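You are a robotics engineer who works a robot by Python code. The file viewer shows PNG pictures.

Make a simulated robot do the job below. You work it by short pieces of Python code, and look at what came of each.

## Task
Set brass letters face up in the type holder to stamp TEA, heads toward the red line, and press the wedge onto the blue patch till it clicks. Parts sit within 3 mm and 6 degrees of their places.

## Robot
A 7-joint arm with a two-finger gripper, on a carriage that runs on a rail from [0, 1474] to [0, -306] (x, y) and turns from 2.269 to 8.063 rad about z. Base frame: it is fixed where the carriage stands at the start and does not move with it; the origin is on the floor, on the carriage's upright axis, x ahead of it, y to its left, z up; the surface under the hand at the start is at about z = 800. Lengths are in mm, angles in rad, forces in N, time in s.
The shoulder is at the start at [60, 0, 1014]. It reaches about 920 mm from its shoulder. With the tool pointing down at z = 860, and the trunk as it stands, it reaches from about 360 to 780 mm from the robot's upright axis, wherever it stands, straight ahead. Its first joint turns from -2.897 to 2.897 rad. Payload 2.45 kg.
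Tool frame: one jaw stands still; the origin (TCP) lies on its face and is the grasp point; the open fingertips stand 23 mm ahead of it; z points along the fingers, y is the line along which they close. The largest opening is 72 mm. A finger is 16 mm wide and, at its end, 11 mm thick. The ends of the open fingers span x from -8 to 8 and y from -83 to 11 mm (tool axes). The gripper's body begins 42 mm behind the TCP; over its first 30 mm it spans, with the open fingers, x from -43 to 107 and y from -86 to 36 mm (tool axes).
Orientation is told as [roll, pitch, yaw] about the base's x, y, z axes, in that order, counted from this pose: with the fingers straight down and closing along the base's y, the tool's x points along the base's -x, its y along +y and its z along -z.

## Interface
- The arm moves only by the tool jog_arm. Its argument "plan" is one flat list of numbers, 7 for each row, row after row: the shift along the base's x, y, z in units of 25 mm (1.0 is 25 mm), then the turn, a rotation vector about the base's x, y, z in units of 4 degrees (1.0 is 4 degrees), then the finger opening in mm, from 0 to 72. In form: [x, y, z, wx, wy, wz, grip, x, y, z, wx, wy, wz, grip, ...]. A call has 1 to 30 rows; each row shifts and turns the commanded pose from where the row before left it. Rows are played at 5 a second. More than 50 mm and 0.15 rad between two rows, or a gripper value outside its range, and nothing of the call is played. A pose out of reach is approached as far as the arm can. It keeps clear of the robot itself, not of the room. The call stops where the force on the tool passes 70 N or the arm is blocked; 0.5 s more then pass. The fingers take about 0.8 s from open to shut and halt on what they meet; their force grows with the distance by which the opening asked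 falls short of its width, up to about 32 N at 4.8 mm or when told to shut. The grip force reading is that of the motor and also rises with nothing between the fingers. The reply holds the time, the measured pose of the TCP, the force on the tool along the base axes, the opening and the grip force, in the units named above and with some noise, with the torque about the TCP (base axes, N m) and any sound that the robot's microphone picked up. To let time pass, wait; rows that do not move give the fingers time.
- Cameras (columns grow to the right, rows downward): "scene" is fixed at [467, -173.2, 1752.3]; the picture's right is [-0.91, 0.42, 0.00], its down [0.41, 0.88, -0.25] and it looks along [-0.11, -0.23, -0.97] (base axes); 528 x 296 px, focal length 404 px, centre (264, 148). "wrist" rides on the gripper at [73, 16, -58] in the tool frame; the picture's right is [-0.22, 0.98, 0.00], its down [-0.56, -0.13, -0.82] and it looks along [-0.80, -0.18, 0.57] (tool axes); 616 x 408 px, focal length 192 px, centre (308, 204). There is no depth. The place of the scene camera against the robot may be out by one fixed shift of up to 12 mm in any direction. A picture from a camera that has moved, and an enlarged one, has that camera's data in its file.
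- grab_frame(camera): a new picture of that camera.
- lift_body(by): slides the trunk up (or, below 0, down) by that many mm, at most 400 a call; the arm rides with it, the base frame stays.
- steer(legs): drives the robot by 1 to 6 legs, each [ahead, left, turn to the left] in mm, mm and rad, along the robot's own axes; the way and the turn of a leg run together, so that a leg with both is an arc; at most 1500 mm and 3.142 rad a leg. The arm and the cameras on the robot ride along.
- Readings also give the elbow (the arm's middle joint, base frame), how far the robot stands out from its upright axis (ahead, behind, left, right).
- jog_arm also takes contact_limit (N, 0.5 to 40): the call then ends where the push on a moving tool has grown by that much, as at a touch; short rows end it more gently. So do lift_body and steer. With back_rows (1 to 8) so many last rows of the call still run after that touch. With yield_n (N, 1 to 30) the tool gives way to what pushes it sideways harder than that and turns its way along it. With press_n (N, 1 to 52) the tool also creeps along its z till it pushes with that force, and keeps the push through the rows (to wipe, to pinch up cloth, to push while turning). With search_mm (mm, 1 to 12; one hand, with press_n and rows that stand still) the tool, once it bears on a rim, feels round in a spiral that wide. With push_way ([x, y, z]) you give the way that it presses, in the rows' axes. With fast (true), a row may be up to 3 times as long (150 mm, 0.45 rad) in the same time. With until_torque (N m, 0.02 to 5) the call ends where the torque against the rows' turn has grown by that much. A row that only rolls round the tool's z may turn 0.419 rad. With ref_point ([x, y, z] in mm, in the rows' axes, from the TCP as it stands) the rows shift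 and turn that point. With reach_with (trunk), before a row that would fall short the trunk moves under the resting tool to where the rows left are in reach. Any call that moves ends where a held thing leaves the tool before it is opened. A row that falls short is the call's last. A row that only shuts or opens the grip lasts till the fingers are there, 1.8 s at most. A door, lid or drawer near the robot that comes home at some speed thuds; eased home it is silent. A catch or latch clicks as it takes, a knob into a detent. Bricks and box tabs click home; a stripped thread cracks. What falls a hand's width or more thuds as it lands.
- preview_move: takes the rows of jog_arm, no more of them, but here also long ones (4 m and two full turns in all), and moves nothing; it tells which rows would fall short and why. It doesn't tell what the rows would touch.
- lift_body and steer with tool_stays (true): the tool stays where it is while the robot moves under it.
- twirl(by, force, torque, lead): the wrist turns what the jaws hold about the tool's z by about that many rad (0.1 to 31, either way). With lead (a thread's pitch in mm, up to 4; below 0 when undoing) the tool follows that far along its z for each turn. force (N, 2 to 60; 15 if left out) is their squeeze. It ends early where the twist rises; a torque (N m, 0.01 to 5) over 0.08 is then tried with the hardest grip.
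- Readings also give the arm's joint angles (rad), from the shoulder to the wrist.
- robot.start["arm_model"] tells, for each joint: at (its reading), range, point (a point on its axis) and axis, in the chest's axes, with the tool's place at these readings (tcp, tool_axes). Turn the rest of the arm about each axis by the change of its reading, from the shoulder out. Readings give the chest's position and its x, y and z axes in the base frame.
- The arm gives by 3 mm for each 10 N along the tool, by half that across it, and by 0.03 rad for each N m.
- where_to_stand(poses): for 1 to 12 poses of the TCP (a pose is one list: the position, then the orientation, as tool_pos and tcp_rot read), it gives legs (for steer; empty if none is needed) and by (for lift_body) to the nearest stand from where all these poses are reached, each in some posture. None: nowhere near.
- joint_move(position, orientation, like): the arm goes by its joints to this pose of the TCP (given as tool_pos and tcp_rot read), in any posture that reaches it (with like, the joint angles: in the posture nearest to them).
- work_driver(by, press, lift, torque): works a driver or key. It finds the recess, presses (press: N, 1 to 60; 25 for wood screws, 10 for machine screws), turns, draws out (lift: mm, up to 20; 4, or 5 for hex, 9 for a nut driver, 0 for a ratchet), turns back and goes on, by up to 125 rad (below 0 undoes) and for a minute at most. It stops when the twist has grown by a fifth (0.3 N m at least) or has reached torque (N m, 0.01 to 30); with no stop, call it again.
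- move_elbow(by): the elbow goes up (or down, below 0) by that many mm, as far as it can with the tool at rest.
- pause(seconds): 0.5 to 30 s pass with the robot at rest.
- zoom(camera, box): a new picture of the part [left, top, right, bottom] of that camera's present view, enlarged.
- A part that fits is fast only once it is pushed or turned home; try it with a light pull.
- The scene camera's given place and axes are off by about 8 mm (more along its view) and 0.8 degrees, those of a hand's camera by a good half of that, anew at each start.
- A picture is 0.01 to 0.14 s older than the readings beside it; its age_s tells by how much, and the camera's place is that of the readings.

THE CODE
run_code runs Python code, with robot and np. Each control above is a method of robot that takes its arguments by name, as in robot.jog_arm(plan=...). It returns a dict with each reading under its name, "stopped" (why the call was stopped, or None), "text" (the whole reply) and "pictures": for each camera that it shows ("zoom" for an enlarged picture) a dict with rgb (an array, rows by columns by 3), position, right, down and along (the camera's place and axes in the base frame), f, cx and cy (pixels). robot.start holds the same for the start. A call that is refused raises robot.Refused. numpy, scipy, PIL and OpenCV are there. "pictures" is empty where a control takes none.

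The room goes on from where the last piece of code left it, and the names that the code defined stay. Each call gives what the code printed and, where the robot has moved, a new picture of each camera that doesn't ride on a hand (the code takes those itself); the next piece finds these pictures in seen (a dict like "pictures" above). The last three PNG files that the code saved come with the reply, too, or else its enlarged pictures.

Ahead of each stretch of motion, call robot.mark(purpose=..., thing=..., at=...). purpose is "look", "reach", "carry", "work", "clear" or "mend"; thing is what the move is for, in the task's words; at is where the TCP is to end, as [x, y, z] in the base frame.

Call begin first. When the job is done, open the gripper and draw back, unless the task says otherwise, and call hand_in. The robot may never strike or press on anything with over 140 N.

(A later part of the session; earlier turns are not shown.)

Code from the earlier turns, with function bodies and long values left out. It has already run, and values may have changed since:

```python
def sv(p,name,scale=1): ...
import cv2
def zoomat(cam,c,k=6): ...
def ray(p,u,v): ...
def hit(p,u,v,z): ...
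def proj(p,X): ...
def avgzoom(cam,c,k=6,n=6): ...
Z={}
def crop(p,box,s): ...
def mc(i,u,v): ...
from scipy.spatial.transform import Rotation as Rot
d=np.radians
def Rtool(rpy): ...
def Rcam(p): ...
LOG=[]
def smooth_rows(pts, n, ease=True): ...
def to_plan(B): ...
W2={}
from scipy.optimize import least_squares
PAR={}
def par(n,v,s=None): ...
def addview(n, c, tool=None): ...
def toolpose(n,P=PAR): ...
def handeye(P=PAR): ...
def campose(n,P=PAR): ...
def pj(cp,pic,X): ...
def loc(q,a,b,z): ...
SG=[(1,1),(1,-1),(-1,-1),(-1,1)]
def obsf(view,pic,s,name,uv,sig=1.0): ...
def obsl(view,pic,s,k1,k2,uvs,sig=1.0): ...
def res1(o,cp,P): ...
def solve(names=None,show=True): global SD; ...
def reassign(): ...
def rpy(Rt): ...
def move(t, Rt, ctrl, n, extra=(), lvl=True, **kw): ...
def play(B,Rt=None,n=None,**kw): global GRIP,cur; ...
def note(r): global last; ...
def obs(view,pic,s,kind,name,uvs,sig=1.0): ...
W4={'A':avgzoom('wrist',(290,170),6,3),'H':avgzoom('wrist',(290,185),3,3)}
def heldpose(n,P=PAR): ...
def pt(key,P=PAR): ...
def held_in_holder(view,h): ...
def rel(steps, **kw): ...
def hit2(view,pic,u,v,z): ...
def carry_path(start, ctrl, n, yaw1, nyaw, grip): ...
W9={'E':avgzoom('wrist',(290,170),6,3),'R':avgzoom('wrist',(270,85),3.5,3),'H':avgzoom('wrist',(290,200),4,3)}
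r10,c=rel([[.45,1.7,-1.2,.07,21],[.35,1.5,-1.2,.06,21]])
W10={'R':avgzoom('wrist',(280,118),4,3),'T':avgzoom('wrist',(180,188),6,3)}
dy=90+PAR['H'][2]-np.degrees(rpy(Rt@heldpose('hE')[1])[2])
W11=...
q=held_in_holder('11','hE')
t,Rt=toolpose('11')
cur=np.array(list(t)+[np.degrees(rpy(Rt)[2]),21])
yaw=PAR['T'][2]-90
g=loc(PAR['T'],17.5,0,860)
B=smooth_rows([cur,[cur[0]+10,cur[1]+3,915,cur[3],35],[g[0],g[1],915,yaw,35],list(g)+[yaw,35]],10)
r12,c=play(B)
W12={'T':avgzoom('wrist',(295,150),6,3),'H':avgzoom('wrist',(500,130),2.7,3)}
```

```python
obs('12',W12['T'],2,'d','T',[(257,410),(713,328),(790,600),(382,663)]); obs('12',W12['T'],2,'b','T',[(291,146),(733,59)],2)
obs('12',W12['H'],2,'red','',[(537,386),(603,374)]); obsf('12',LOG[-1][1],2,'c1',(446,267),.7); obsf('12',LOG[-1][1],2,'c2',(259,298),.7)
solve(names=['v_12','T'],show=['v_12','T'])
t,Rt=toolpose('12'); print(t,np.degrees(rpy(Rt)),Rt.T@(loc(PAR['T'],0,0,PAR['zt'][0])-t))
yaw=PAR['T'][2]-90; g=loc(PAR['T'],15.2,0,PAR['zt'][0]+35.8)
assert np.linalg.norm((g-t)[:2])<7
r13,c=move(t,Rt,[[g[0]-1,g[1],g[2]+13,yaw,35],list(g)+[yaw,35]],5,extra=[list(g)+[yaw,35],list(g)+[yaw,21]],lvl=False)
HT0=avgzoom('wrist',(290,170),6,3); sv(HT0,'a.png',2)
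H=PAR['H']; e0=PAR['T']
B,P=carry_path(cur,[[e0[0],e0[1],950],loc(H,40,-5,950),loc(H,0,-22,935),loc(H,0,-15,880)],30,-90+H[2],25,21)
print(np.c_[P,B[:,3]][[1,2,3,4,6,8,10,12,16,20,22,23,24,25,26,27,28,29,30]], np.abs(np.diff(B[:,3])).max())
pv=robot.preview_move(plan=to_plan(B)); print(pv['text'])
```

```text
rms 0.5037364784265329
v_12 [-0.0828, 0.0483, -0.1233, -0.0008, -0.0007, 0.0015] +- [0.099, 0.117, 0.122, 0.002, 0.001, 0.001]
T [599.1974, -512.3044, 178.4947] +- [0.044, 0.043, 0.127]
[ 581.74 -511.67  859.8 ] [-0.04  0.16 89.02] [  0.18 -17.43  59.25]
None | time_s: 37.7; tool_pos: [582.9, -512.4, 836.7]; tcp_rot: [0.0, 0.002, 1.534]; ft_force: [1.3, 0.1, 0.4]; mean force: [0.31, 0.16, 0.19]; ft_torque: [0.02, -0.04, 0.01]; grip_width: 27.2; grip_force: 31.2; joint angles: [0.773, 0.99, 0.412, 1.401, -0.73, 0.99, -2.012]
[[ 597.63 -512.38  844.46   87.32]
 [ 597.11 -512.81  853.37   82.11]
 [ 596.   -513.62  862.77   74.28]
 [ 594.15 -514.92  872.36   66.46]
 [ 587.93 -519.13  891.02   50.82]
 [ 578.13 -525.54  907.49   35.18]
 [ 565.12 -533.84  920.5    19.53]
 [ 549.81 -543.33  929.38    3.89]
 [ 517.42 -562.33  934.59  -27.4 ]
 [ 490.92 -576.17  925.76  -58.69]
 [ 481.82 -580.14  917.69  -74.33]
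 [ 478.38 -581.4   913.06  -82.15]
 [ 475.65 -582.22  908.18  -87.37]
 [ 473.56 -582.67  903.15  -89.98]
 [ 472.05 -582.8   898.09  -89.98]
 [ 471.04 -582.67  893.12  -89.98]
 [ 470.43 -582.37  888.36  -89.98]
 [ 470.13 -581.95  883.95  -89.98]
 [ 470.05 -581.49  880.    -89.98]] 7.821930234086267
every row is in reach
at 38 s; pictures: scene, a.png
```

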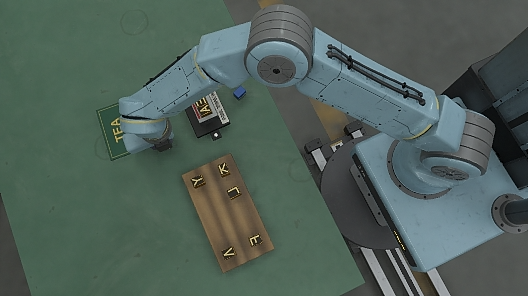

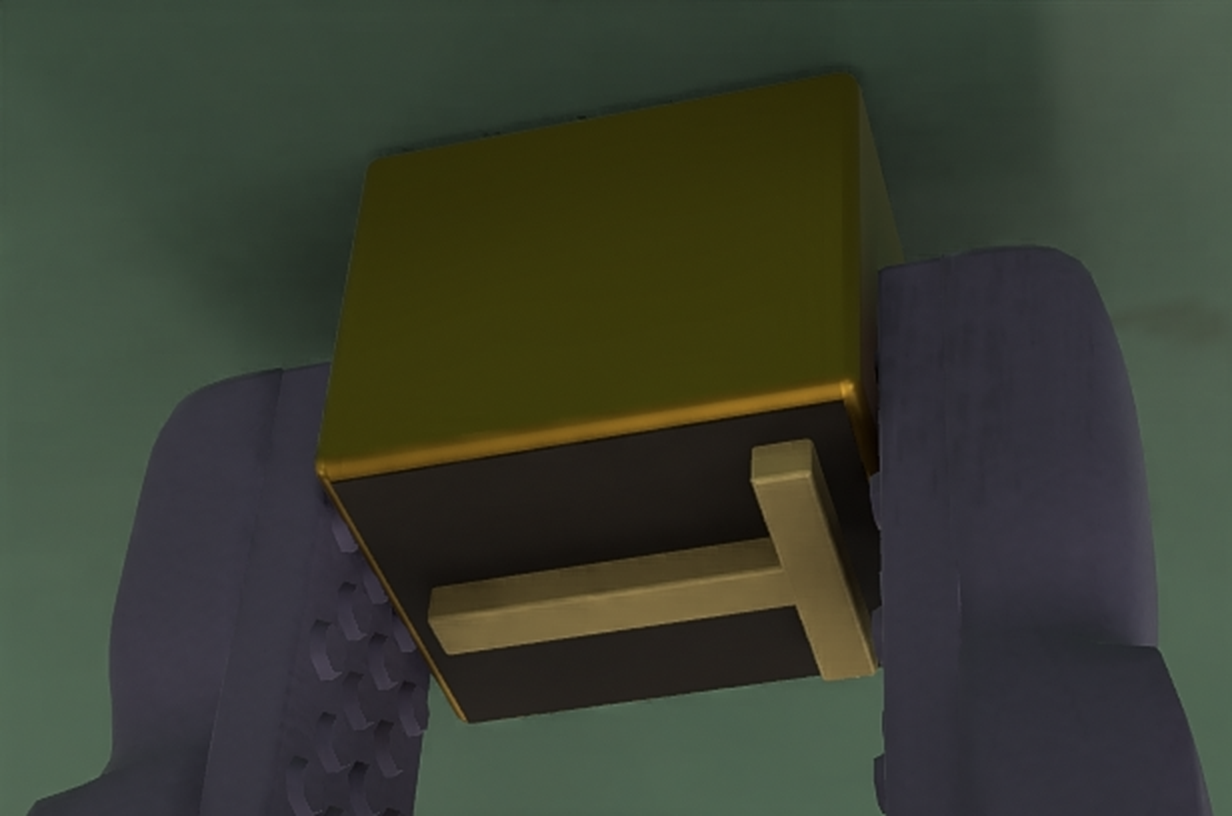

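```python
B,P=carry_path(cur,[[e0[0],e0[1],945],loc(H,40,-5,940),loc(H,0,-21,935),loc(H,0,-14.8,878.8)],30,-90+H[2],25,21)
robot.mark(purpose='carry',thing='brass letter T',at=loc(H,13.7,-11.4,866).tolist())
r14,c=play(B); addview('14',c,r14)
W14={'T':avgzoom('wrist',(290,170),6,3),'R':avgzoom('wrist',(270,105),3.5,3),'C':avgzoom('wrist',(545,80),3,3)}
sv(W14['T'],'a.png',2); sv(W14['R'],'b.png',2); sv(c,'c.png',2)
```

```text
None | time_s: 44.0; tool_pos: [483.5, -581.8, 878.0]; tcp_rot: [0.003, 0.001, -1.581]; ft_force: [-0.5, 0.8, -1.2]; ft_torque: [0.0, -0.01, 0.01]; grip_width: 27.2; grip_force: 31.8; joint angles: [0.564, 0.822, -0.281, 1.574, 0.052, 0.916, 0.374]
at 44 s; pictures: scene, a.png, b.png, c.png
```

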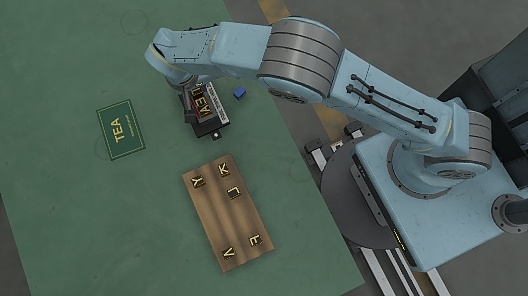

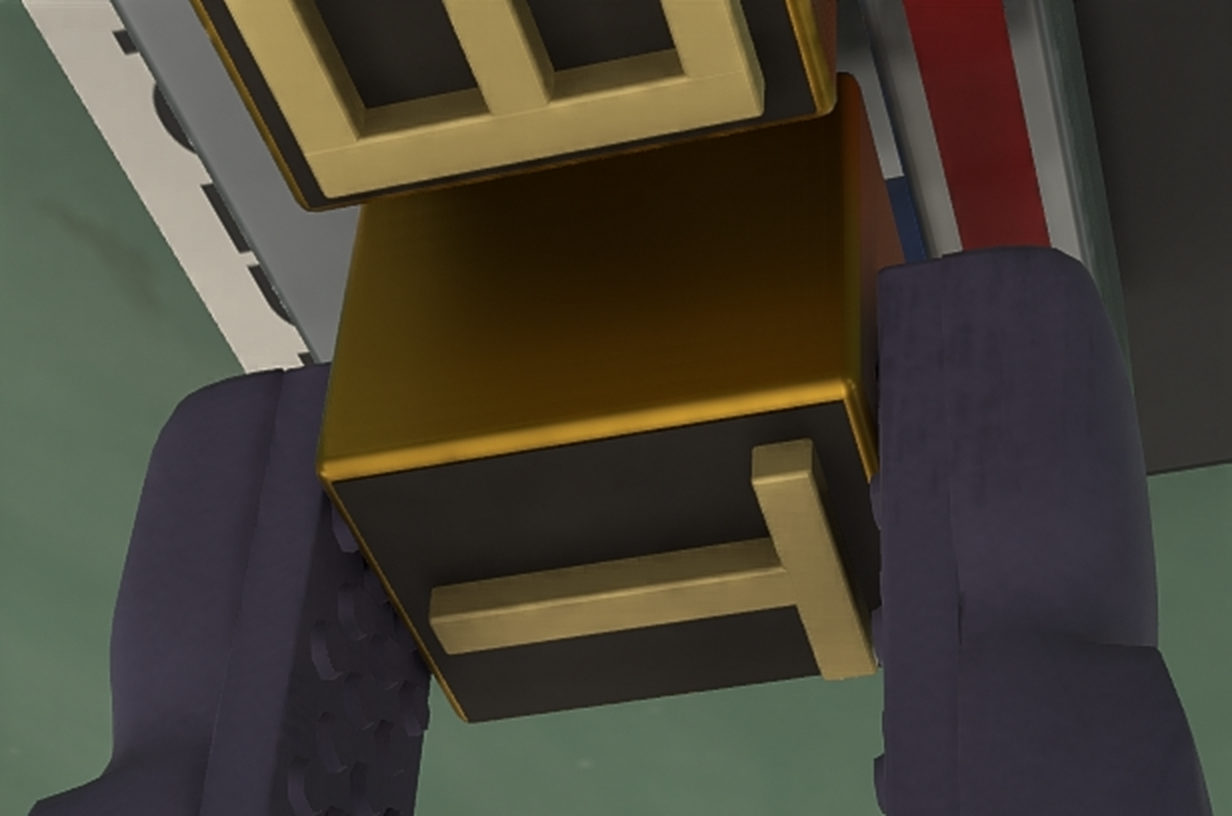

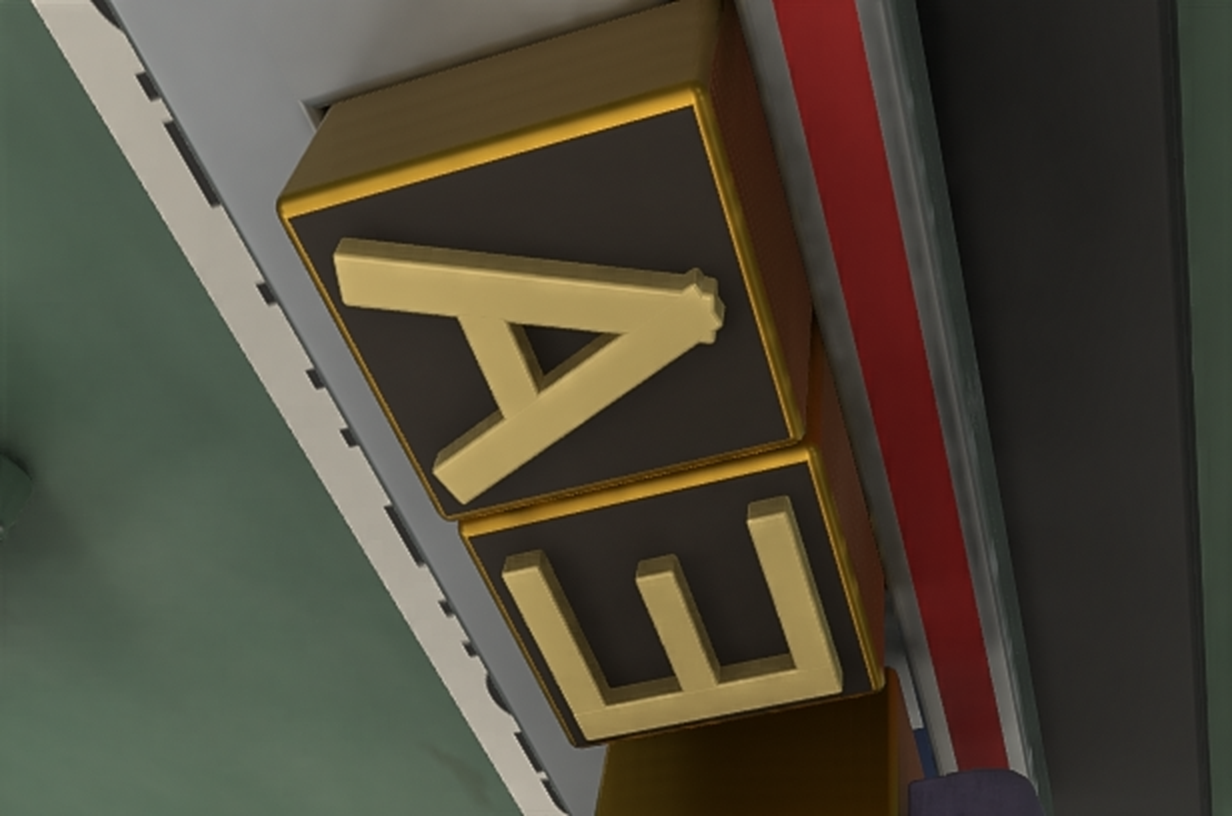

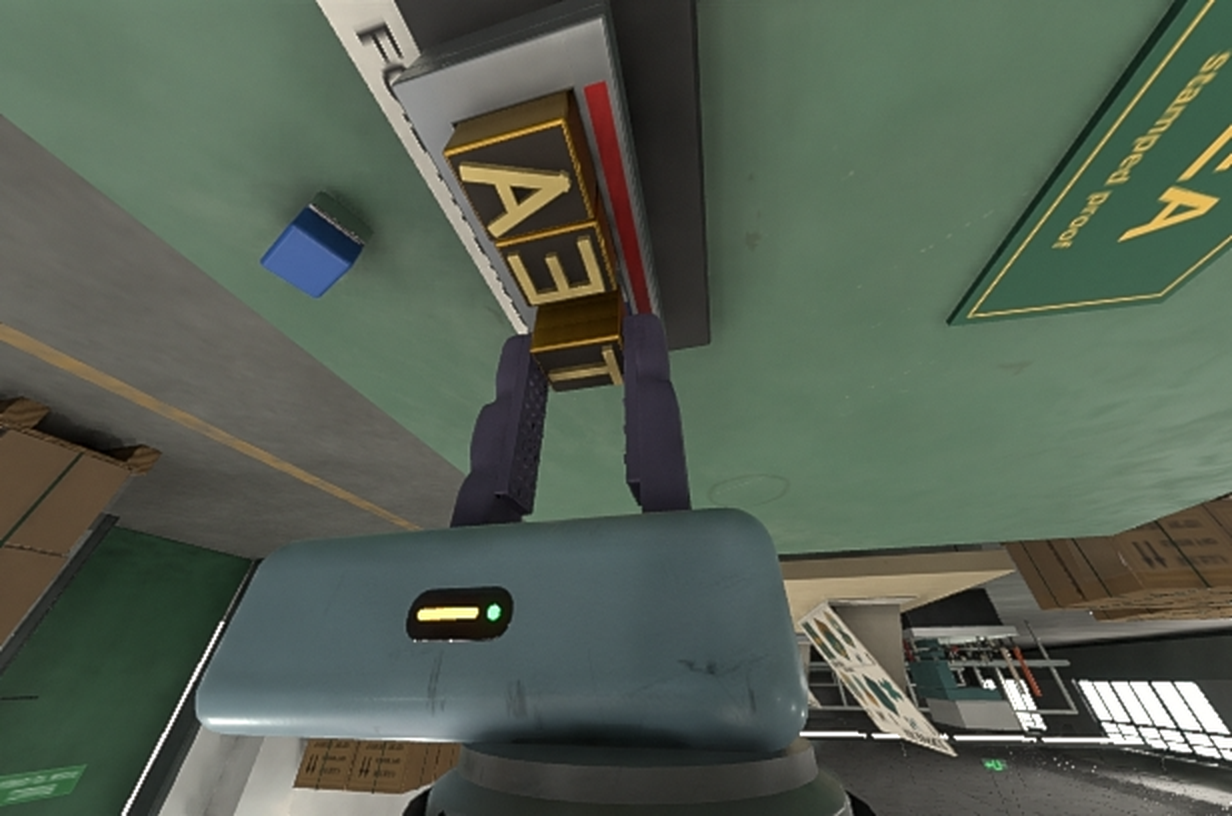

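```python
W14['N']=avgzoom('wrist',(255,48),4.5,3); W14['W']=avgzoom('wrist',(158,122),6,3); Z['H3']=avgzoom('scene',(200,101),6)
sv(W14['N'],'a.png',2); sv(W14['W'],'b.png',2); sv(Z['H3'],'c.png',3)
```

```text
at 44 s; pictures: a.png, b.png, c.png
```

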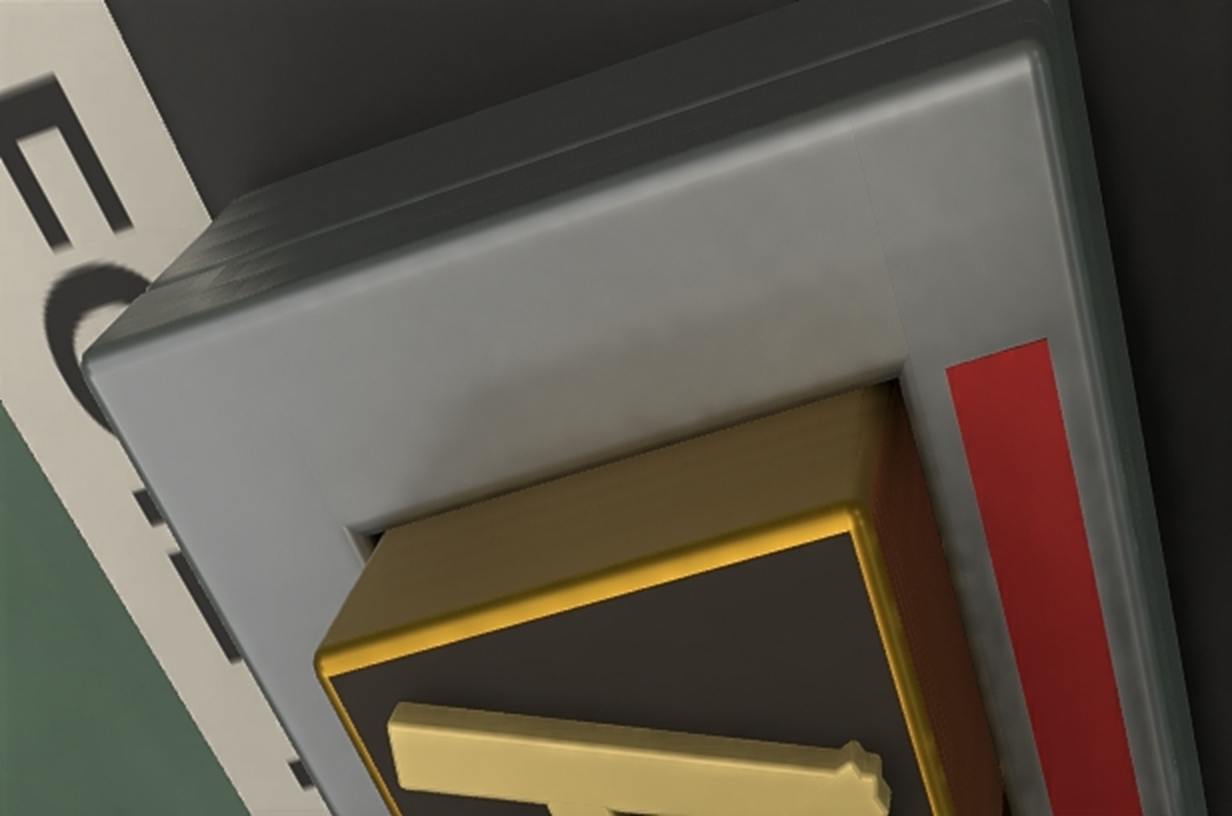

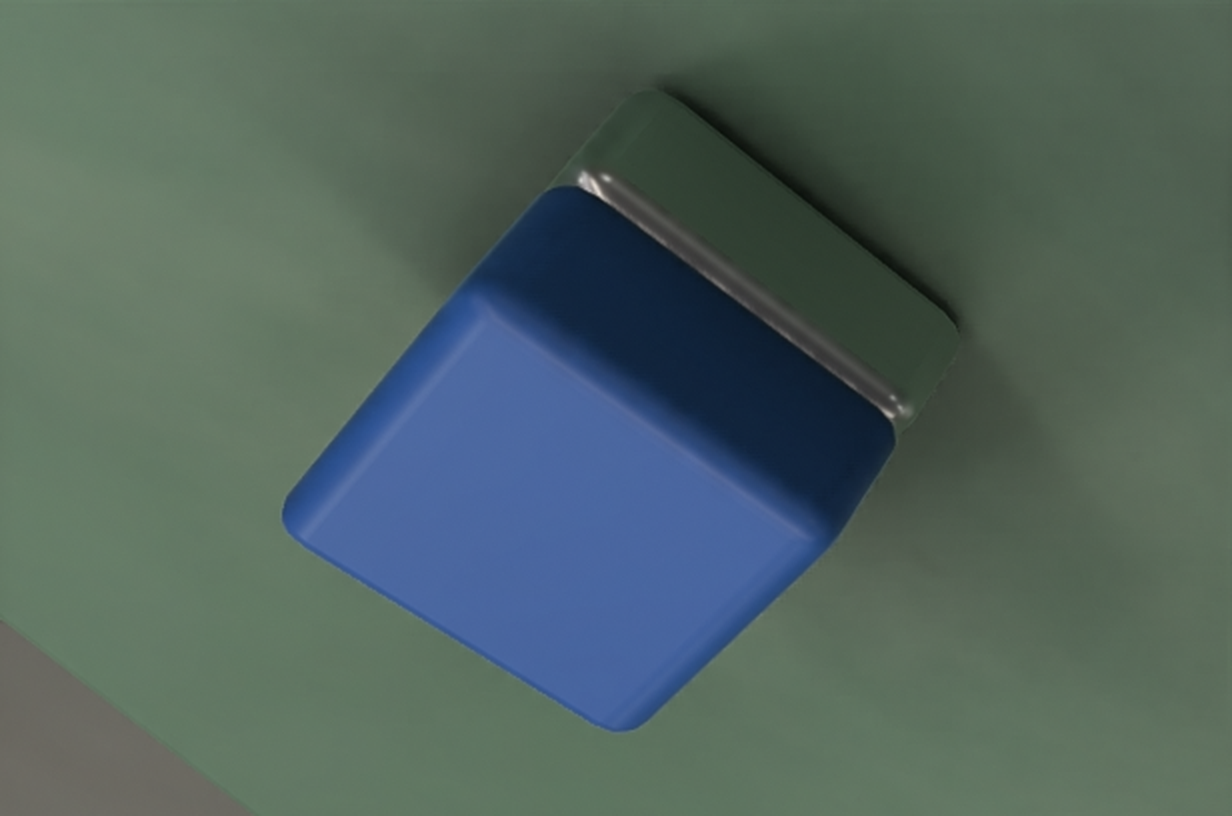

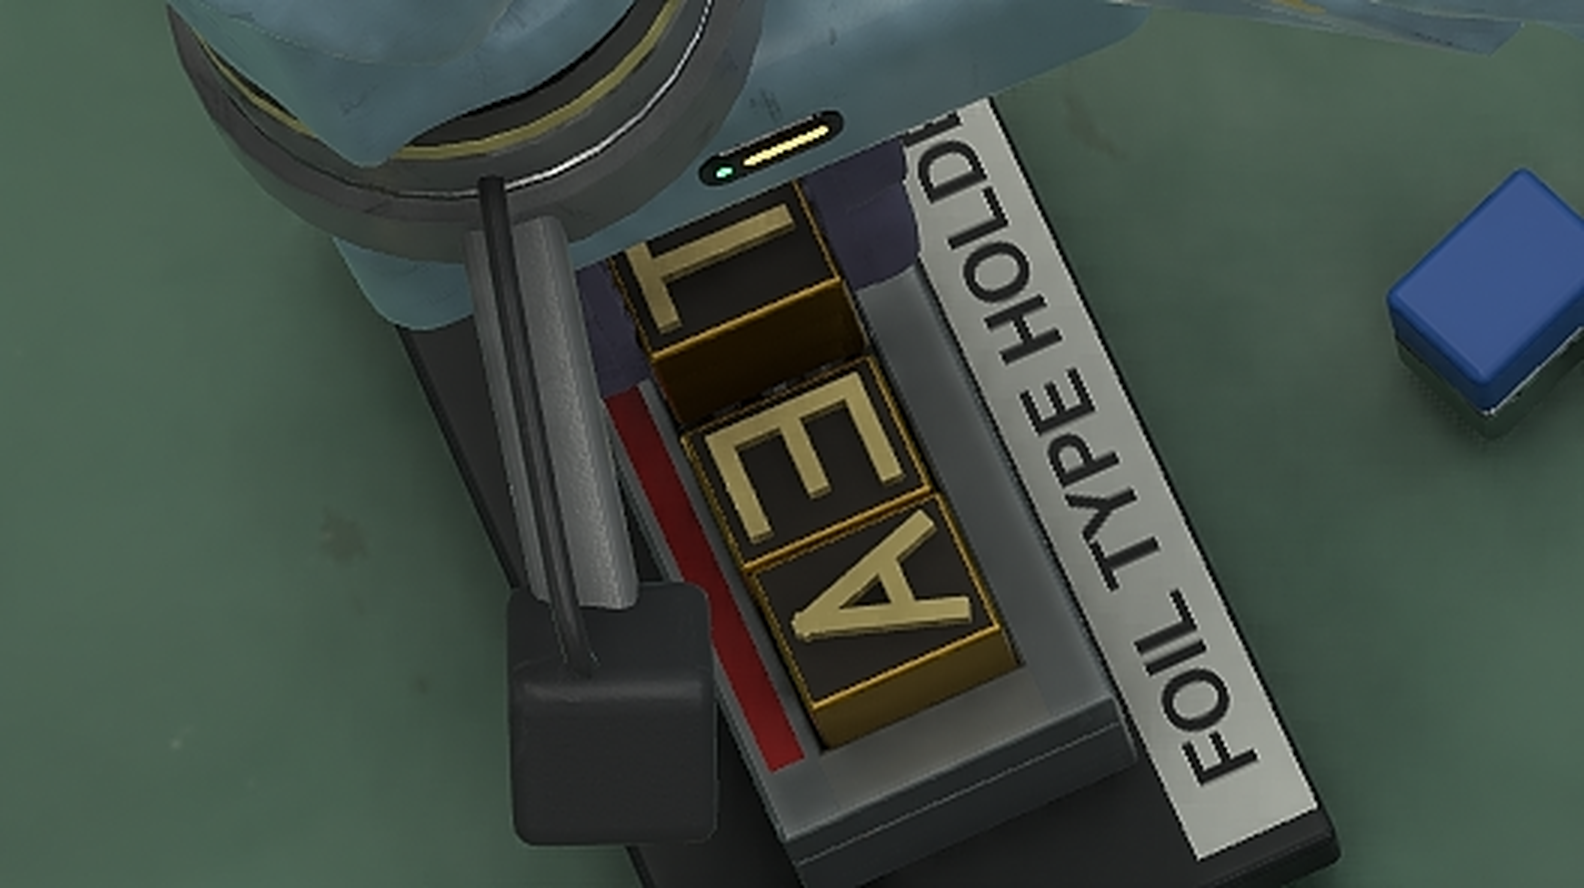

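```python
par('hT',[0,-13.7,35.6,-.003,-.004,0],[1,.5,1,.004,.006,.003])
obs('tool',W14['T'],2,'hd','hT',[(332,483),(844,400),(471,721)]); obs('tool',HT0,2,'hb','hT',[(369,160),(856,69)],2)
X=loc(PAR['H'],0,32.8,0); par('A3',[X[0],X[1],0],[3,3,3]); X=loc(PAR['H'],0,10.7,0); par('E3',[X[0],X[1],0],[3,3,3])
obs('14',W14['N'],2,'red','',[(946,369),(1046,338)]); obs('14',W14['N'],2,'out','',[(82,362),(1040,38)],4); obs('14',W14['N'],2,'pk','',[(344,527),(908,358)],3)
obsl('14',W14['T'],2,('red','',0),('red','',1),[(1050,246),(1002,2)]); obsl('14',W14['T'],2,('red','',3),('red','',2),[(963,250),(904,2)])
obsl('14',W14['T'],2,('blue','',0),('blue','',2),[(895,178)])
obs('14',W14['R'],2,'d','A3',[(288,219),(692,105),(791,438),(450,515)]); obs('14',W14['R'],2,'d','E3',[(468,538),(807,461),(873,689),(580,744)])
obs('scene',Z['H3'],3,'d','A3',[(759,577),(936,501),(993,627),(816,704)],.6); obs('scene',Z['H3'],3,'d','E3',[(691,440),(867,363),(924,488),(748,564)],.6)
obsf('14',LOG[-1][1],2,'c3',(1118,241),.7)
solve(show=['he','zt','H','pk','bev','hT','A3','E3','v_14'])
q=held_in_holder('14','hT'); print('A,E in holder',PAR['A3']-PAR['H'][:3],PAR['E3']-PAR['H'][:3])
t,Rt=toolpose('14')
print([3*pj(campose('scene'),Z['H3'],t+Rt@pt(('hd','hT',i))) for i in range(4)])
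```

```text
rms 0.48833997791861805
he [13.3884, -0.2268, -8.4673, 0.0018, -0.0021, -0.0002] +- [0.269, 0.194, 0.407, 0.001, 0.001, 0.001]
zt [800.7473] +- [0.46]
H [470.1165, -566.2579, 0.0274, 840.5906] +- [0.294, 0.289, 0.083, 0.455]
pk [30.3052, 89.1768, 9.856] +- [0.11, 0.185, 0.11]
bev [0.8602] +- [0.058]
hT [-0.4555, -13.6043, 35.7109, -0.0023, -0.0054, -0.0005] +- [0.344, 0.18, 0.443, 0.003, 0.004, 0.003]
A3 [469.9071, -533.466, -0.0157] +- [0.283, 0.28, 0.222]
E3 [470.5508, -555.37, 0.0395] +- [0.296, 0.298, 0.266]
v_14 [0.2161, -0.5398, 0.098, -0.0012, 0.0001, 0.0006] +- [0.341, 0.356, 0.309, 0.002, 0.002, 0.001]
tool [ 483.66 -582.46  878.61] [  0.13   0.02 -90.5 ] held bottom centre in holder [  0.   -16.53   2.28] held rpy [  0.25  -0.29 -90.5 ]
A,E in holder [-0.21 32.79 -0.04] [ 0.43 10.89  0.01]
[array([654.91, 355.87]), array([598.8 , 228.18]), array([779.08, 152.86]), array([835.89, 279.86])]
at 44 s; pictures: none, as the robot has not moved
```

```python
cur=np.array(list(t)+[np.degrees(rpy(Rt)[2]),21])
r15,c=rel([[.3,.7,-1.3,.38,21],[0,.9,-2,0,21],[0,1.1,-2.7,0,21],[0,1.1,-2.8,0,21],[0,.7,-2,0,21],[0,.4,-1.1,0,21],[0,.3,-.7,0,21]],contact_limit=4)
addview('15',c,r15)
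W15={'R':avgzoom('wrist',(275,140),3.5,3),'N':avgzoom('wrist',(255,62),4,3)}; Z['H4']=avgzoom('scene',(200,101),6)
sv(W15['R'],'a.png',2); sv(W15['N'],'b.png',2); sv(Z['H4'],'c.png',3)
```

```text
None | time_s: 45.7; tool_pos: [483.1, -576.7, 866.1]; tcp_rot: [0.0, 0.002, -1.57]; ft_force: [-0.8, 0.6, 0.9]; ft_torque: [-0.02, 0.03, 0.04]; grip_width: 27.2; grip_force: 31.2; joint angles: [0.559, 0.834, -0.272, 1.592, 0.066, 0.88, 0.379]
at 46 s; pictures: scene, a.png, b.png, c.png
```

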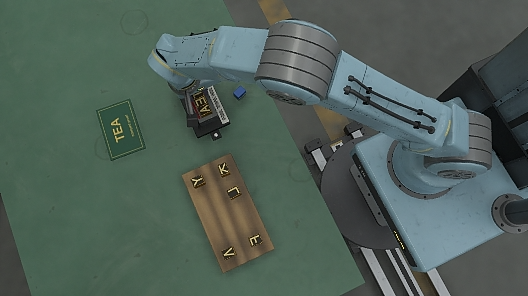

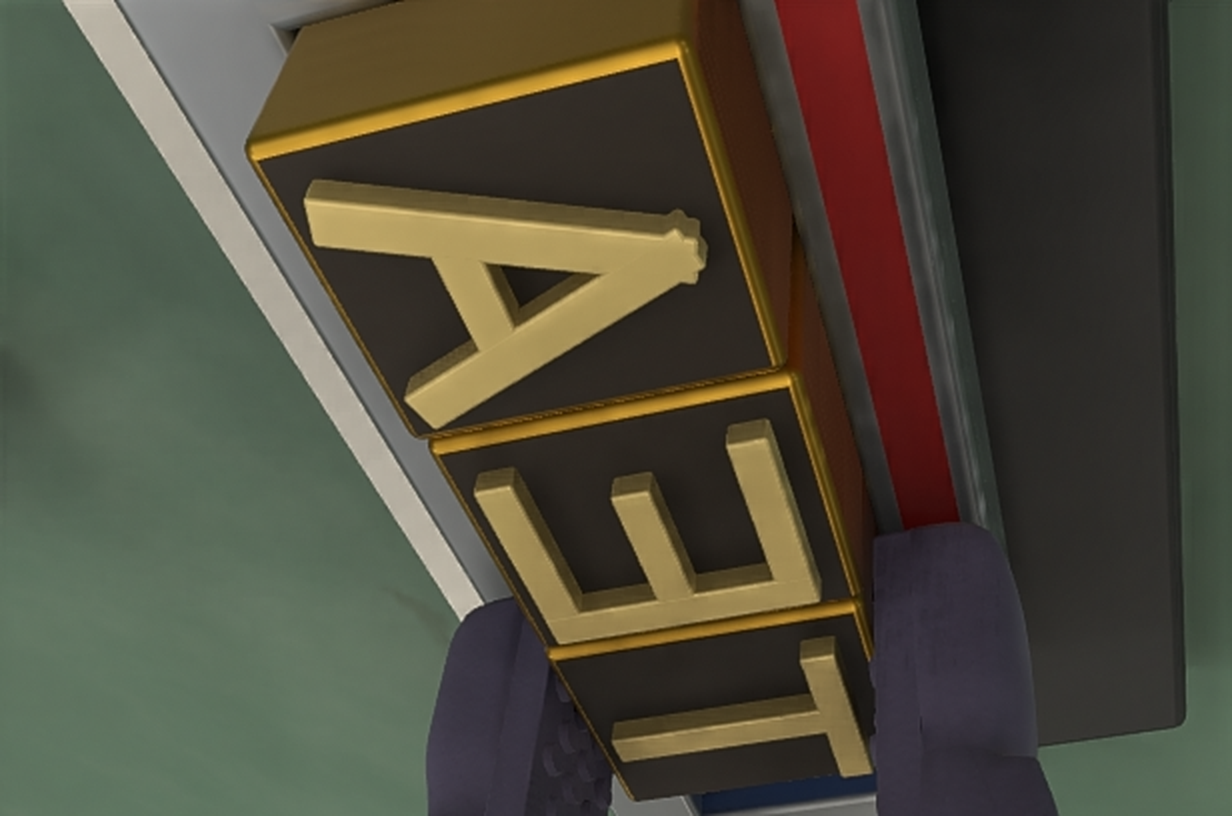

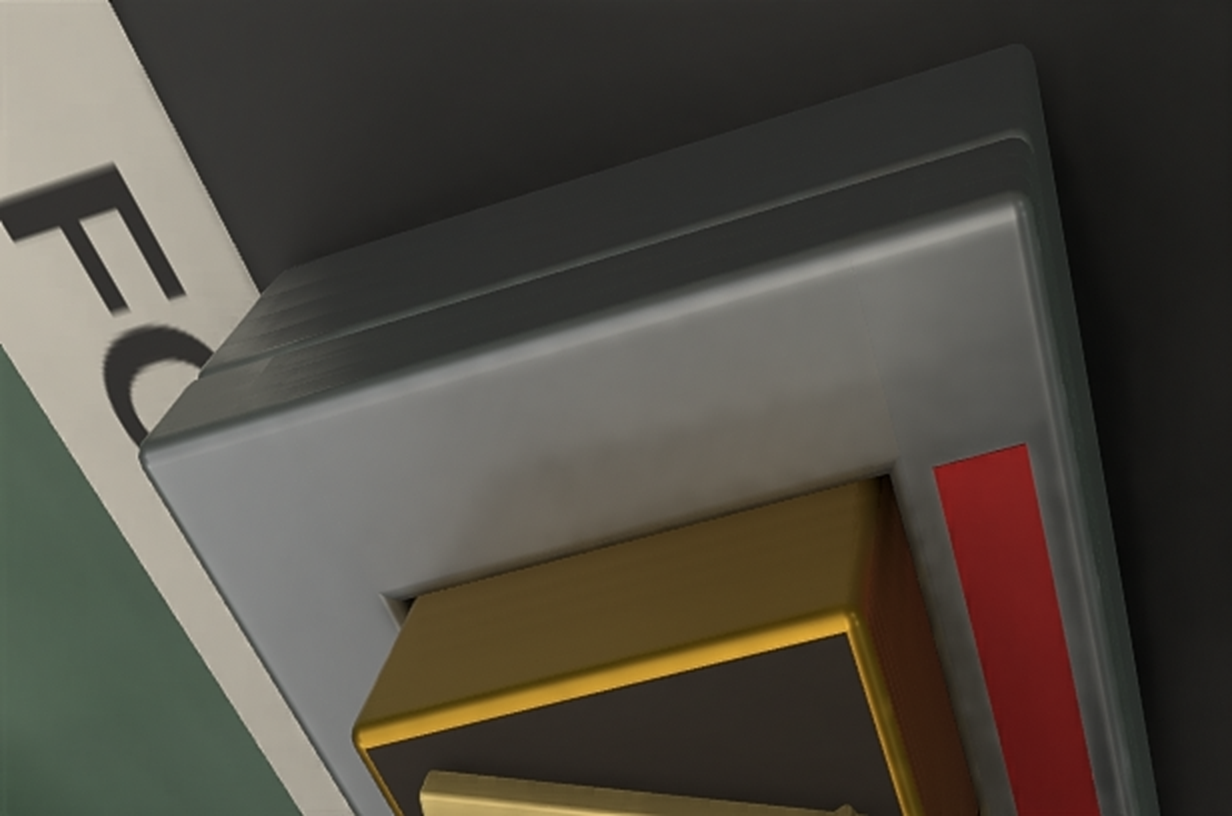

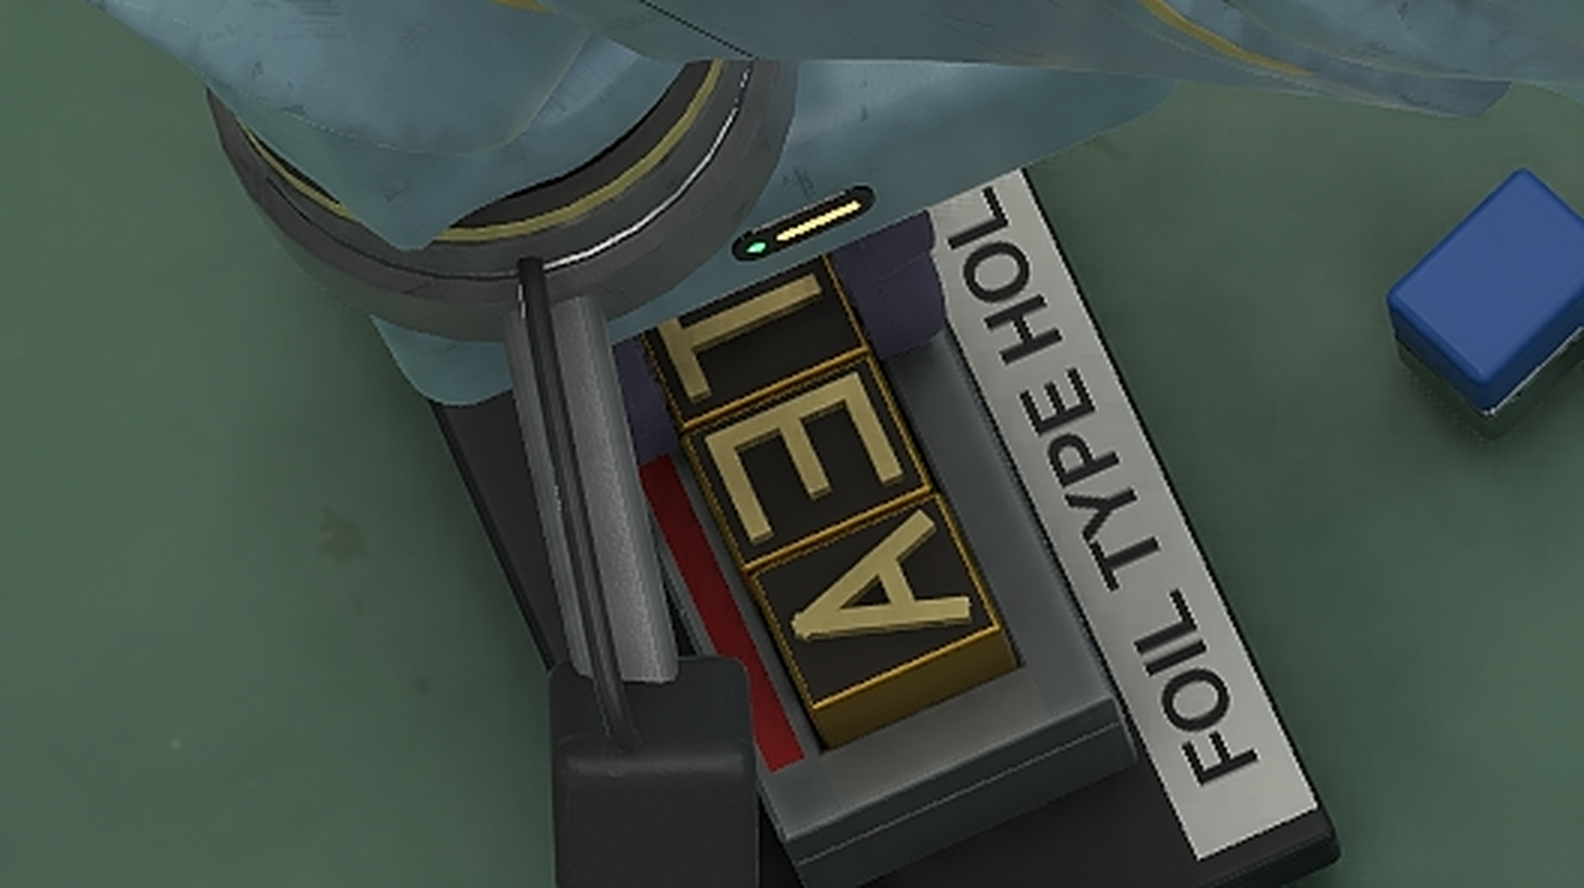

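```python
obs('15',W15['N'],2,'red','',[(933,467),(1026,443)]); obs('15',W15['N'],2,'pk','',[(381,593),(897,459)],3)
obs('15',W15['R'],2,'d','A3',[(257,162),(677,58),(774,366),(419,434)]); obs('15',W15['R'],2,'d','E3',[(438,456),(790,388),(851,598)])
obsl('15',W15['R'],2,('red','',0),('red','',1),[(958,520)]); obsl('15',W15['R'],2,('red','',3),('red','',2),[(904,528)])
solve(names=['v_15'],show=False); q=held_in_holder('15','hT')
def bluecontour(pic,near):
    im=pic['rgb'].astype(float); s=(im[...,2]-im[...,1])/(im.sum(-1)+10)
    m=(cv2.resize(s,None,fx=4,fy=4,interpolation=cv2.INTER_LINEAR)>0.05).astype(np.uint8)
    cs,_=cv2.findContours(m,cv2.RETR_EXTERNAL,cv2.CHAIN_APPROX_NONE)
    c_=max(cs,key=lambda c_:cv2.pointPolygonTest(c_,(near[0]*4,near[1]*4),True))[:,0,:]
    return (c_[::max(1,len(c_)//70)]+.5)/4
SPH=np.array([[np.cos(a)*np.cos(b),np.sin(a)*np.cos(b),np.sin(b)] for a in np.linspace(0,2*np.pi,24,endpoint=False) for b in np.linspace(-np.pi/2,np.pi/2,13)])
from scipy.spatial import ConvexHull
def rbox(L,W,z0,z1,r):
    C=np.array([[sa*(L/2-r),sb*(W/2-r),z] for sa,sb in SG for z in (z0+r,z1-r)])
    return (C[:,None]+r*SPH[None]).reshape(-1,3)
def hulld(uv,pts):
    h=ConvexHull(uv); return (pts@h.equations[:,:2].T+h.equations[:,2]).max(1)
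WV=[('2',W2['W'],(130,170)),('4',W4['W'],(300,250)),('9',W9['W'],(330,250)),('14',W14['W'],(280,260)),('scene',Z['W'],(267,140))]
WC=[bluecontour(pc,n_) for v,pc,n_ in WV]
ST={'4':[(700,186),(850,300),(620,199),(510,287),(458,352),(862,360)],'9':[(320,301),(720,94),(520,198),(298,400),(322,500),(350,570),(812,124)],'14':[(700,117),(930,299),(600,133),(935,388)],'2':[(172,215),(461,255),(452,315)]}
def wres(x):
    Rz=Rot.from_euler('z',d(x[2])).as_matrix(); o=np.array([x[0],x[1],PAR['zt'][0]])
    X=rbox(*x[3:8])@Rz.T+o; Y=rbox(x[8],x[9],0,x[5],x[7])@Rz.T+o
    return np.concatenate([hulld(pj(campose(v),pc,X),c_) for (v,pc,_),c_ in zip(WV,WC)]+[hulld(pj(campose(v),pc,Y),np.array(ST[v])/2) for v,pc,_ in WV if v in ST])
S=least_squares(wres,[374,-553,21.5,28,20,10,20,1.5,28,20],loss='soft_l1',diff_step=1e-5); WG=S.x; print(WG,np.sqrt(np.mean(S.fun**2)))
```

```text
rms 0.50186580192262
tool [ 483.95 -577.02  866.38] [  0.08   0.12 -89.96] held bottom centre in holder [  0.27 -11.16  -9.95] held rpy [  0.21  -0.19 -89.96]
[ 372.24 -552.82   20.88   27.53   19.82   11.11   23.88    1.76   27.96   19.81] 1.1042214744990486
at 46 s; pictures: none, as the robot has not moved
```

```python
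t,Rt=toolpose('15'); cur=np.array(list(t)+[np.degrees(rpy(Rt)[2]),21])
robot.mark(purpose='clear',thing='brass letter T',at=(t+[1.5,0,24]).tolist())
r,c=rel([[0,0,0,0,35],[1.2,0,1,0,35],[.3,0,8,0,35],[0,0,15,0,35]])
yaw=WG[2]-90; g=loc(WG,17.5,0,860)
robot.mark(purpose='reach',thing='wedge',at=loc(WG,15,0,837).tolist())
B=smooth_rows([cur,[cur[0]-10,cur[1]+3,912,cur[3]+3,35],[g[0],g[1],915,yaw,35],list(g)+[yaw,35]],9)
r16,c=play(B); addview('16',c,r16)
W16={'W':avgzoom('wrist',(295,150),6,3),'H':avgzoom('wrist',(470,190),2.5,3)}; Z['H5']=avgzoom('scene',(200,101),6)
sv(W16['W'],'a.png',2); sv(W16['H'],'b.png',2); sv(Z['H5'],'c.png',3)
```

```text
None | time_s: 47.2; tool_pos: [484.5, -577.1, 889.2]; tcp_rot: [0.0, 0.002, -1.57]; ft_force: [0.2, 0.2, 0.1]; ft_torque: [-0.02, -0.02, -0.03]; grip_width: 35.3; grip_force: 0.1; joint angles: [0.55, 0.799, -0.284, 1.581, 0.038, 0.935, 0.372]
None | time_s: 49.4; tool_pos: [388.3, -546.1, 858.8]; tcp_rot: [0.003, 0.003, -1.21]; ft_force: [-0.3, -0.4, 0.0]; ft_torque: [-0.01, 0.04, 0.05]; grip_width: 35.3; grip_force: 0.1; joint angles: [0.696, 0.689, -0.162, 1.948, 0.056, 0.607, 0.051]
at 49 s; pictures: scene, a.png, b.png, c.png
```

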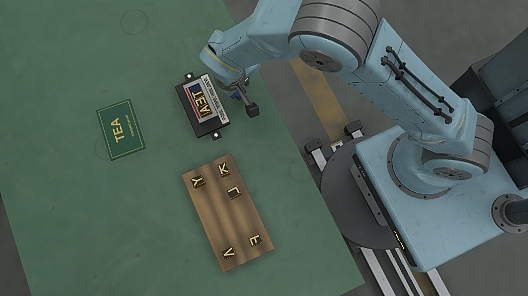

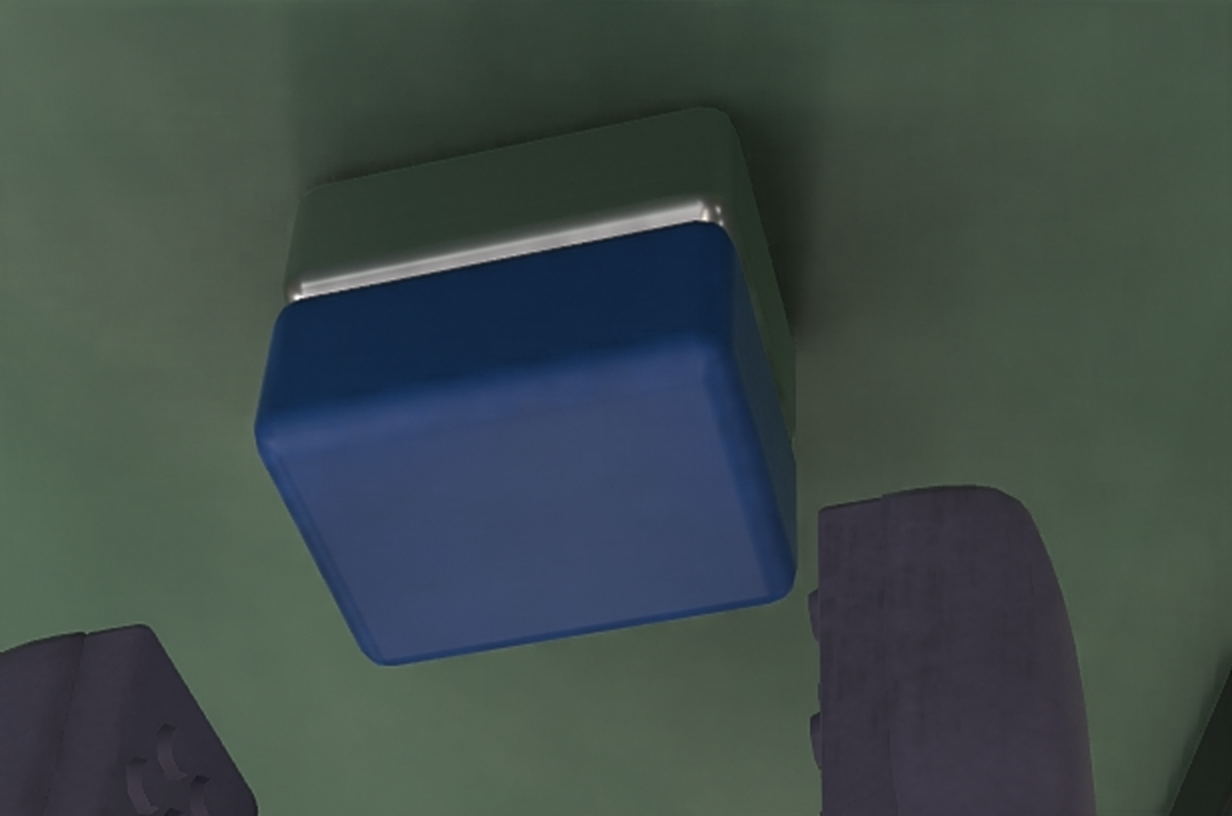

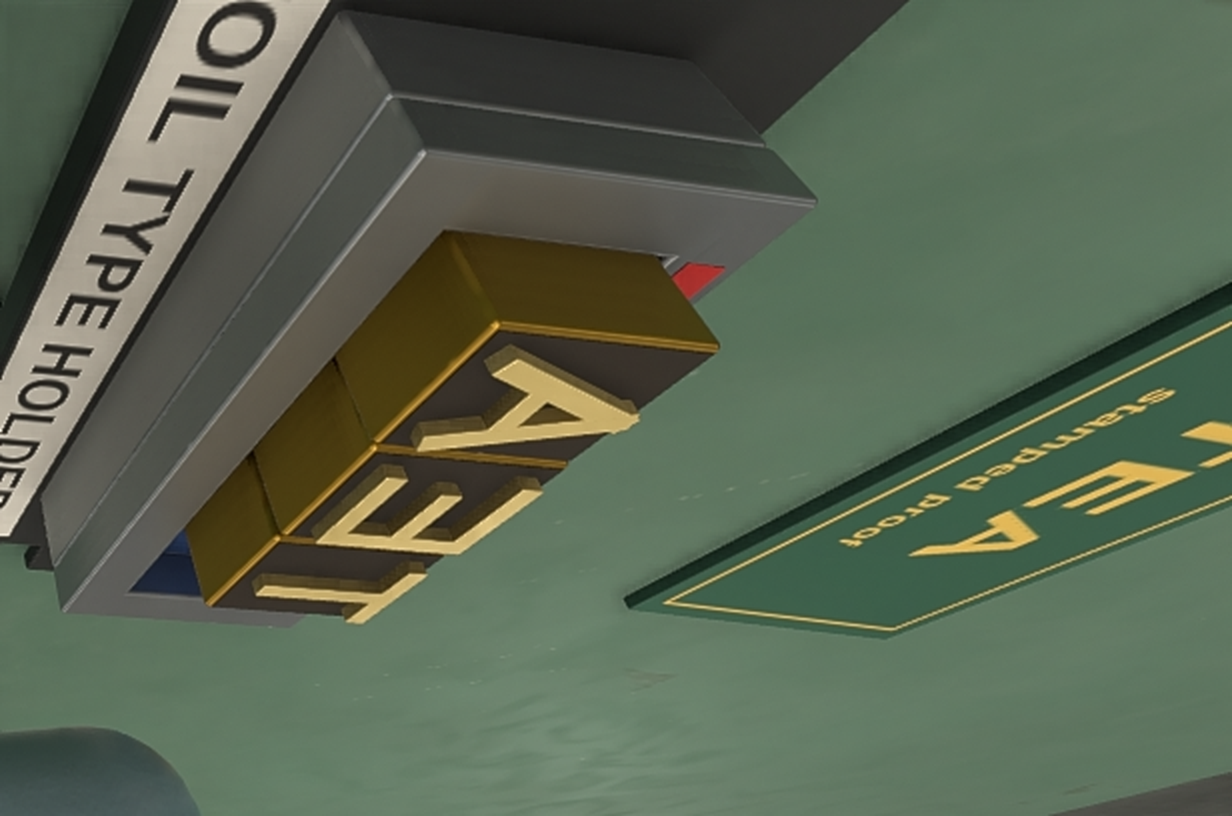

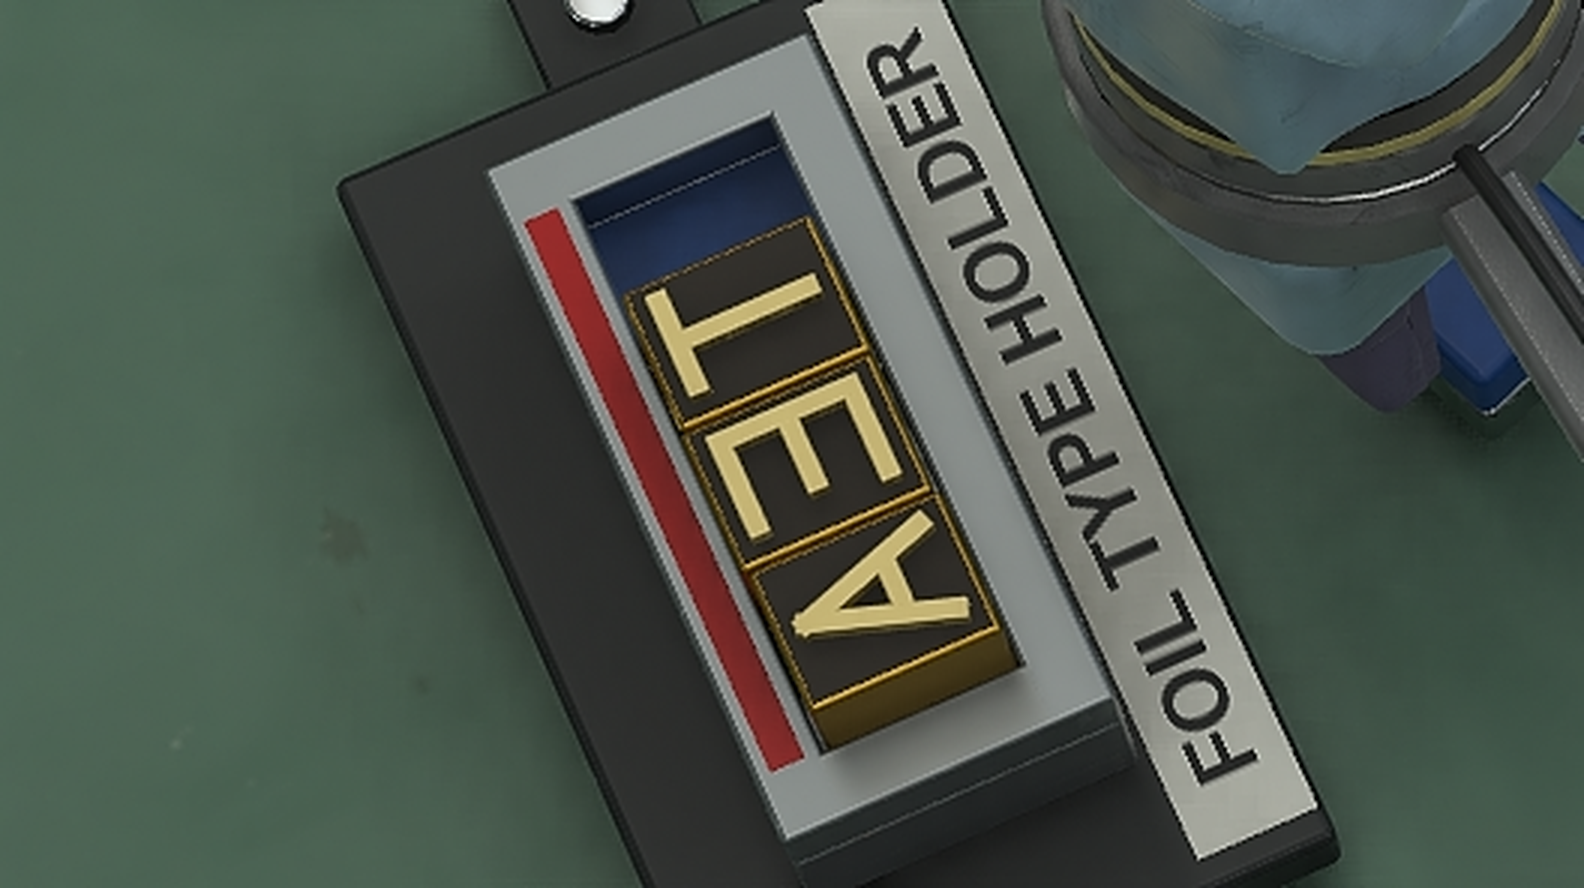

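```python
X=loc(PAR['H'],0,-11.2,0); par('T3',[X[0],X[1],0],[3,3,3])
obs('scene',Z['H5'],3,'d','T3',[(631,298),(806,223),(862,347),(686,423)],.6)
obs('16',W16['H'],2,'d','A3',[(499,332),(714,352),(383,443)]); obs('16',W16['H'],2,'d','T3',[(280,543),(214,606)]); obs('16',W16['H'],2,'red','',[(688,262),(726,267)]); obsf('16',W16['H'],2,'c3',(909,555))
obs('16',W16['H'],2,'out','',[(423,150),(817,203),(63,611)],2)
solve(names=['v_16','T3'],show=['v_16']); print('T in holder',PAR['T3']-PAR['H'][:3])
WV.append(('16',W16['W'],(260,240))); WC.append(bluecontour(W16['W'],(260,240))); ST['16']=[(340,181),(680,110),(293,245),(760,200),(795,380)]
S=least_squares(wres,WG,loss='soft_l1',diff_step=1e-5); WG=S.x; print(WG,np.sqrt(np.mean(S.fun**2)))
t,Rt=toolpose('16'); print(t,np.degrees(rpy(Rt)),Rt.T@(loc(WG,0,0,PAR['zt'][0])-t))
yaw=WG[2]-90; g=loc(WG,15.2,0,PAR['zt'][0]+36.3)
assert np.linalg.norm((g-t)[:2])<6
r17,c=move(t,Rt,[[g[0]+1,g[1]+.3,g[2]+13,yaw,35],list(g)+[yaw,35]],5,extra=[list(g)+[yaw,35],list(g)+[yaw,20]],lvl=False)
HW0=avgzoom('wrist',(290,170),6,3); sv(HW0,'a.png',2)
```

```text
rms 0.4978431880161699
v_16 [0.1026, 0.1641, 0.0087, 0.0004, 0.0002, -0.0006] +- [0.306, 0.249, 0.284, 0.002, 0.001, 0.001]
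T in holder [  0.13 -11.15  -0.11]
[ 372.24 -552.78   20.81   27.58   19.8    11.06   23.82    1.75   27.92   19.86] 1.1126931337388457
[ 388.76 -545.98  859.18] [  0.08   0.22 -69.32] [ -0.75 -17.94  58.4 ]
None | time_s: 51.6; tool_pos: [387.4, -546.8, 837.3]; tcp_rot: [-0.004, -0.002, -1.207]; ft_force: [-0.3, -0.5, 0.1]; mean force: [-0.24, 0.07, 0.16]; ft_torque: [-0.02, -0.02, -0.02]; grip_width: 26.8; grip_force: 31.6; joint angles: [0.705, 0.73, -0.152, 1.957, 0.079, 0.546, 0.054]
at 52 s; pictures: scene, a.png
```

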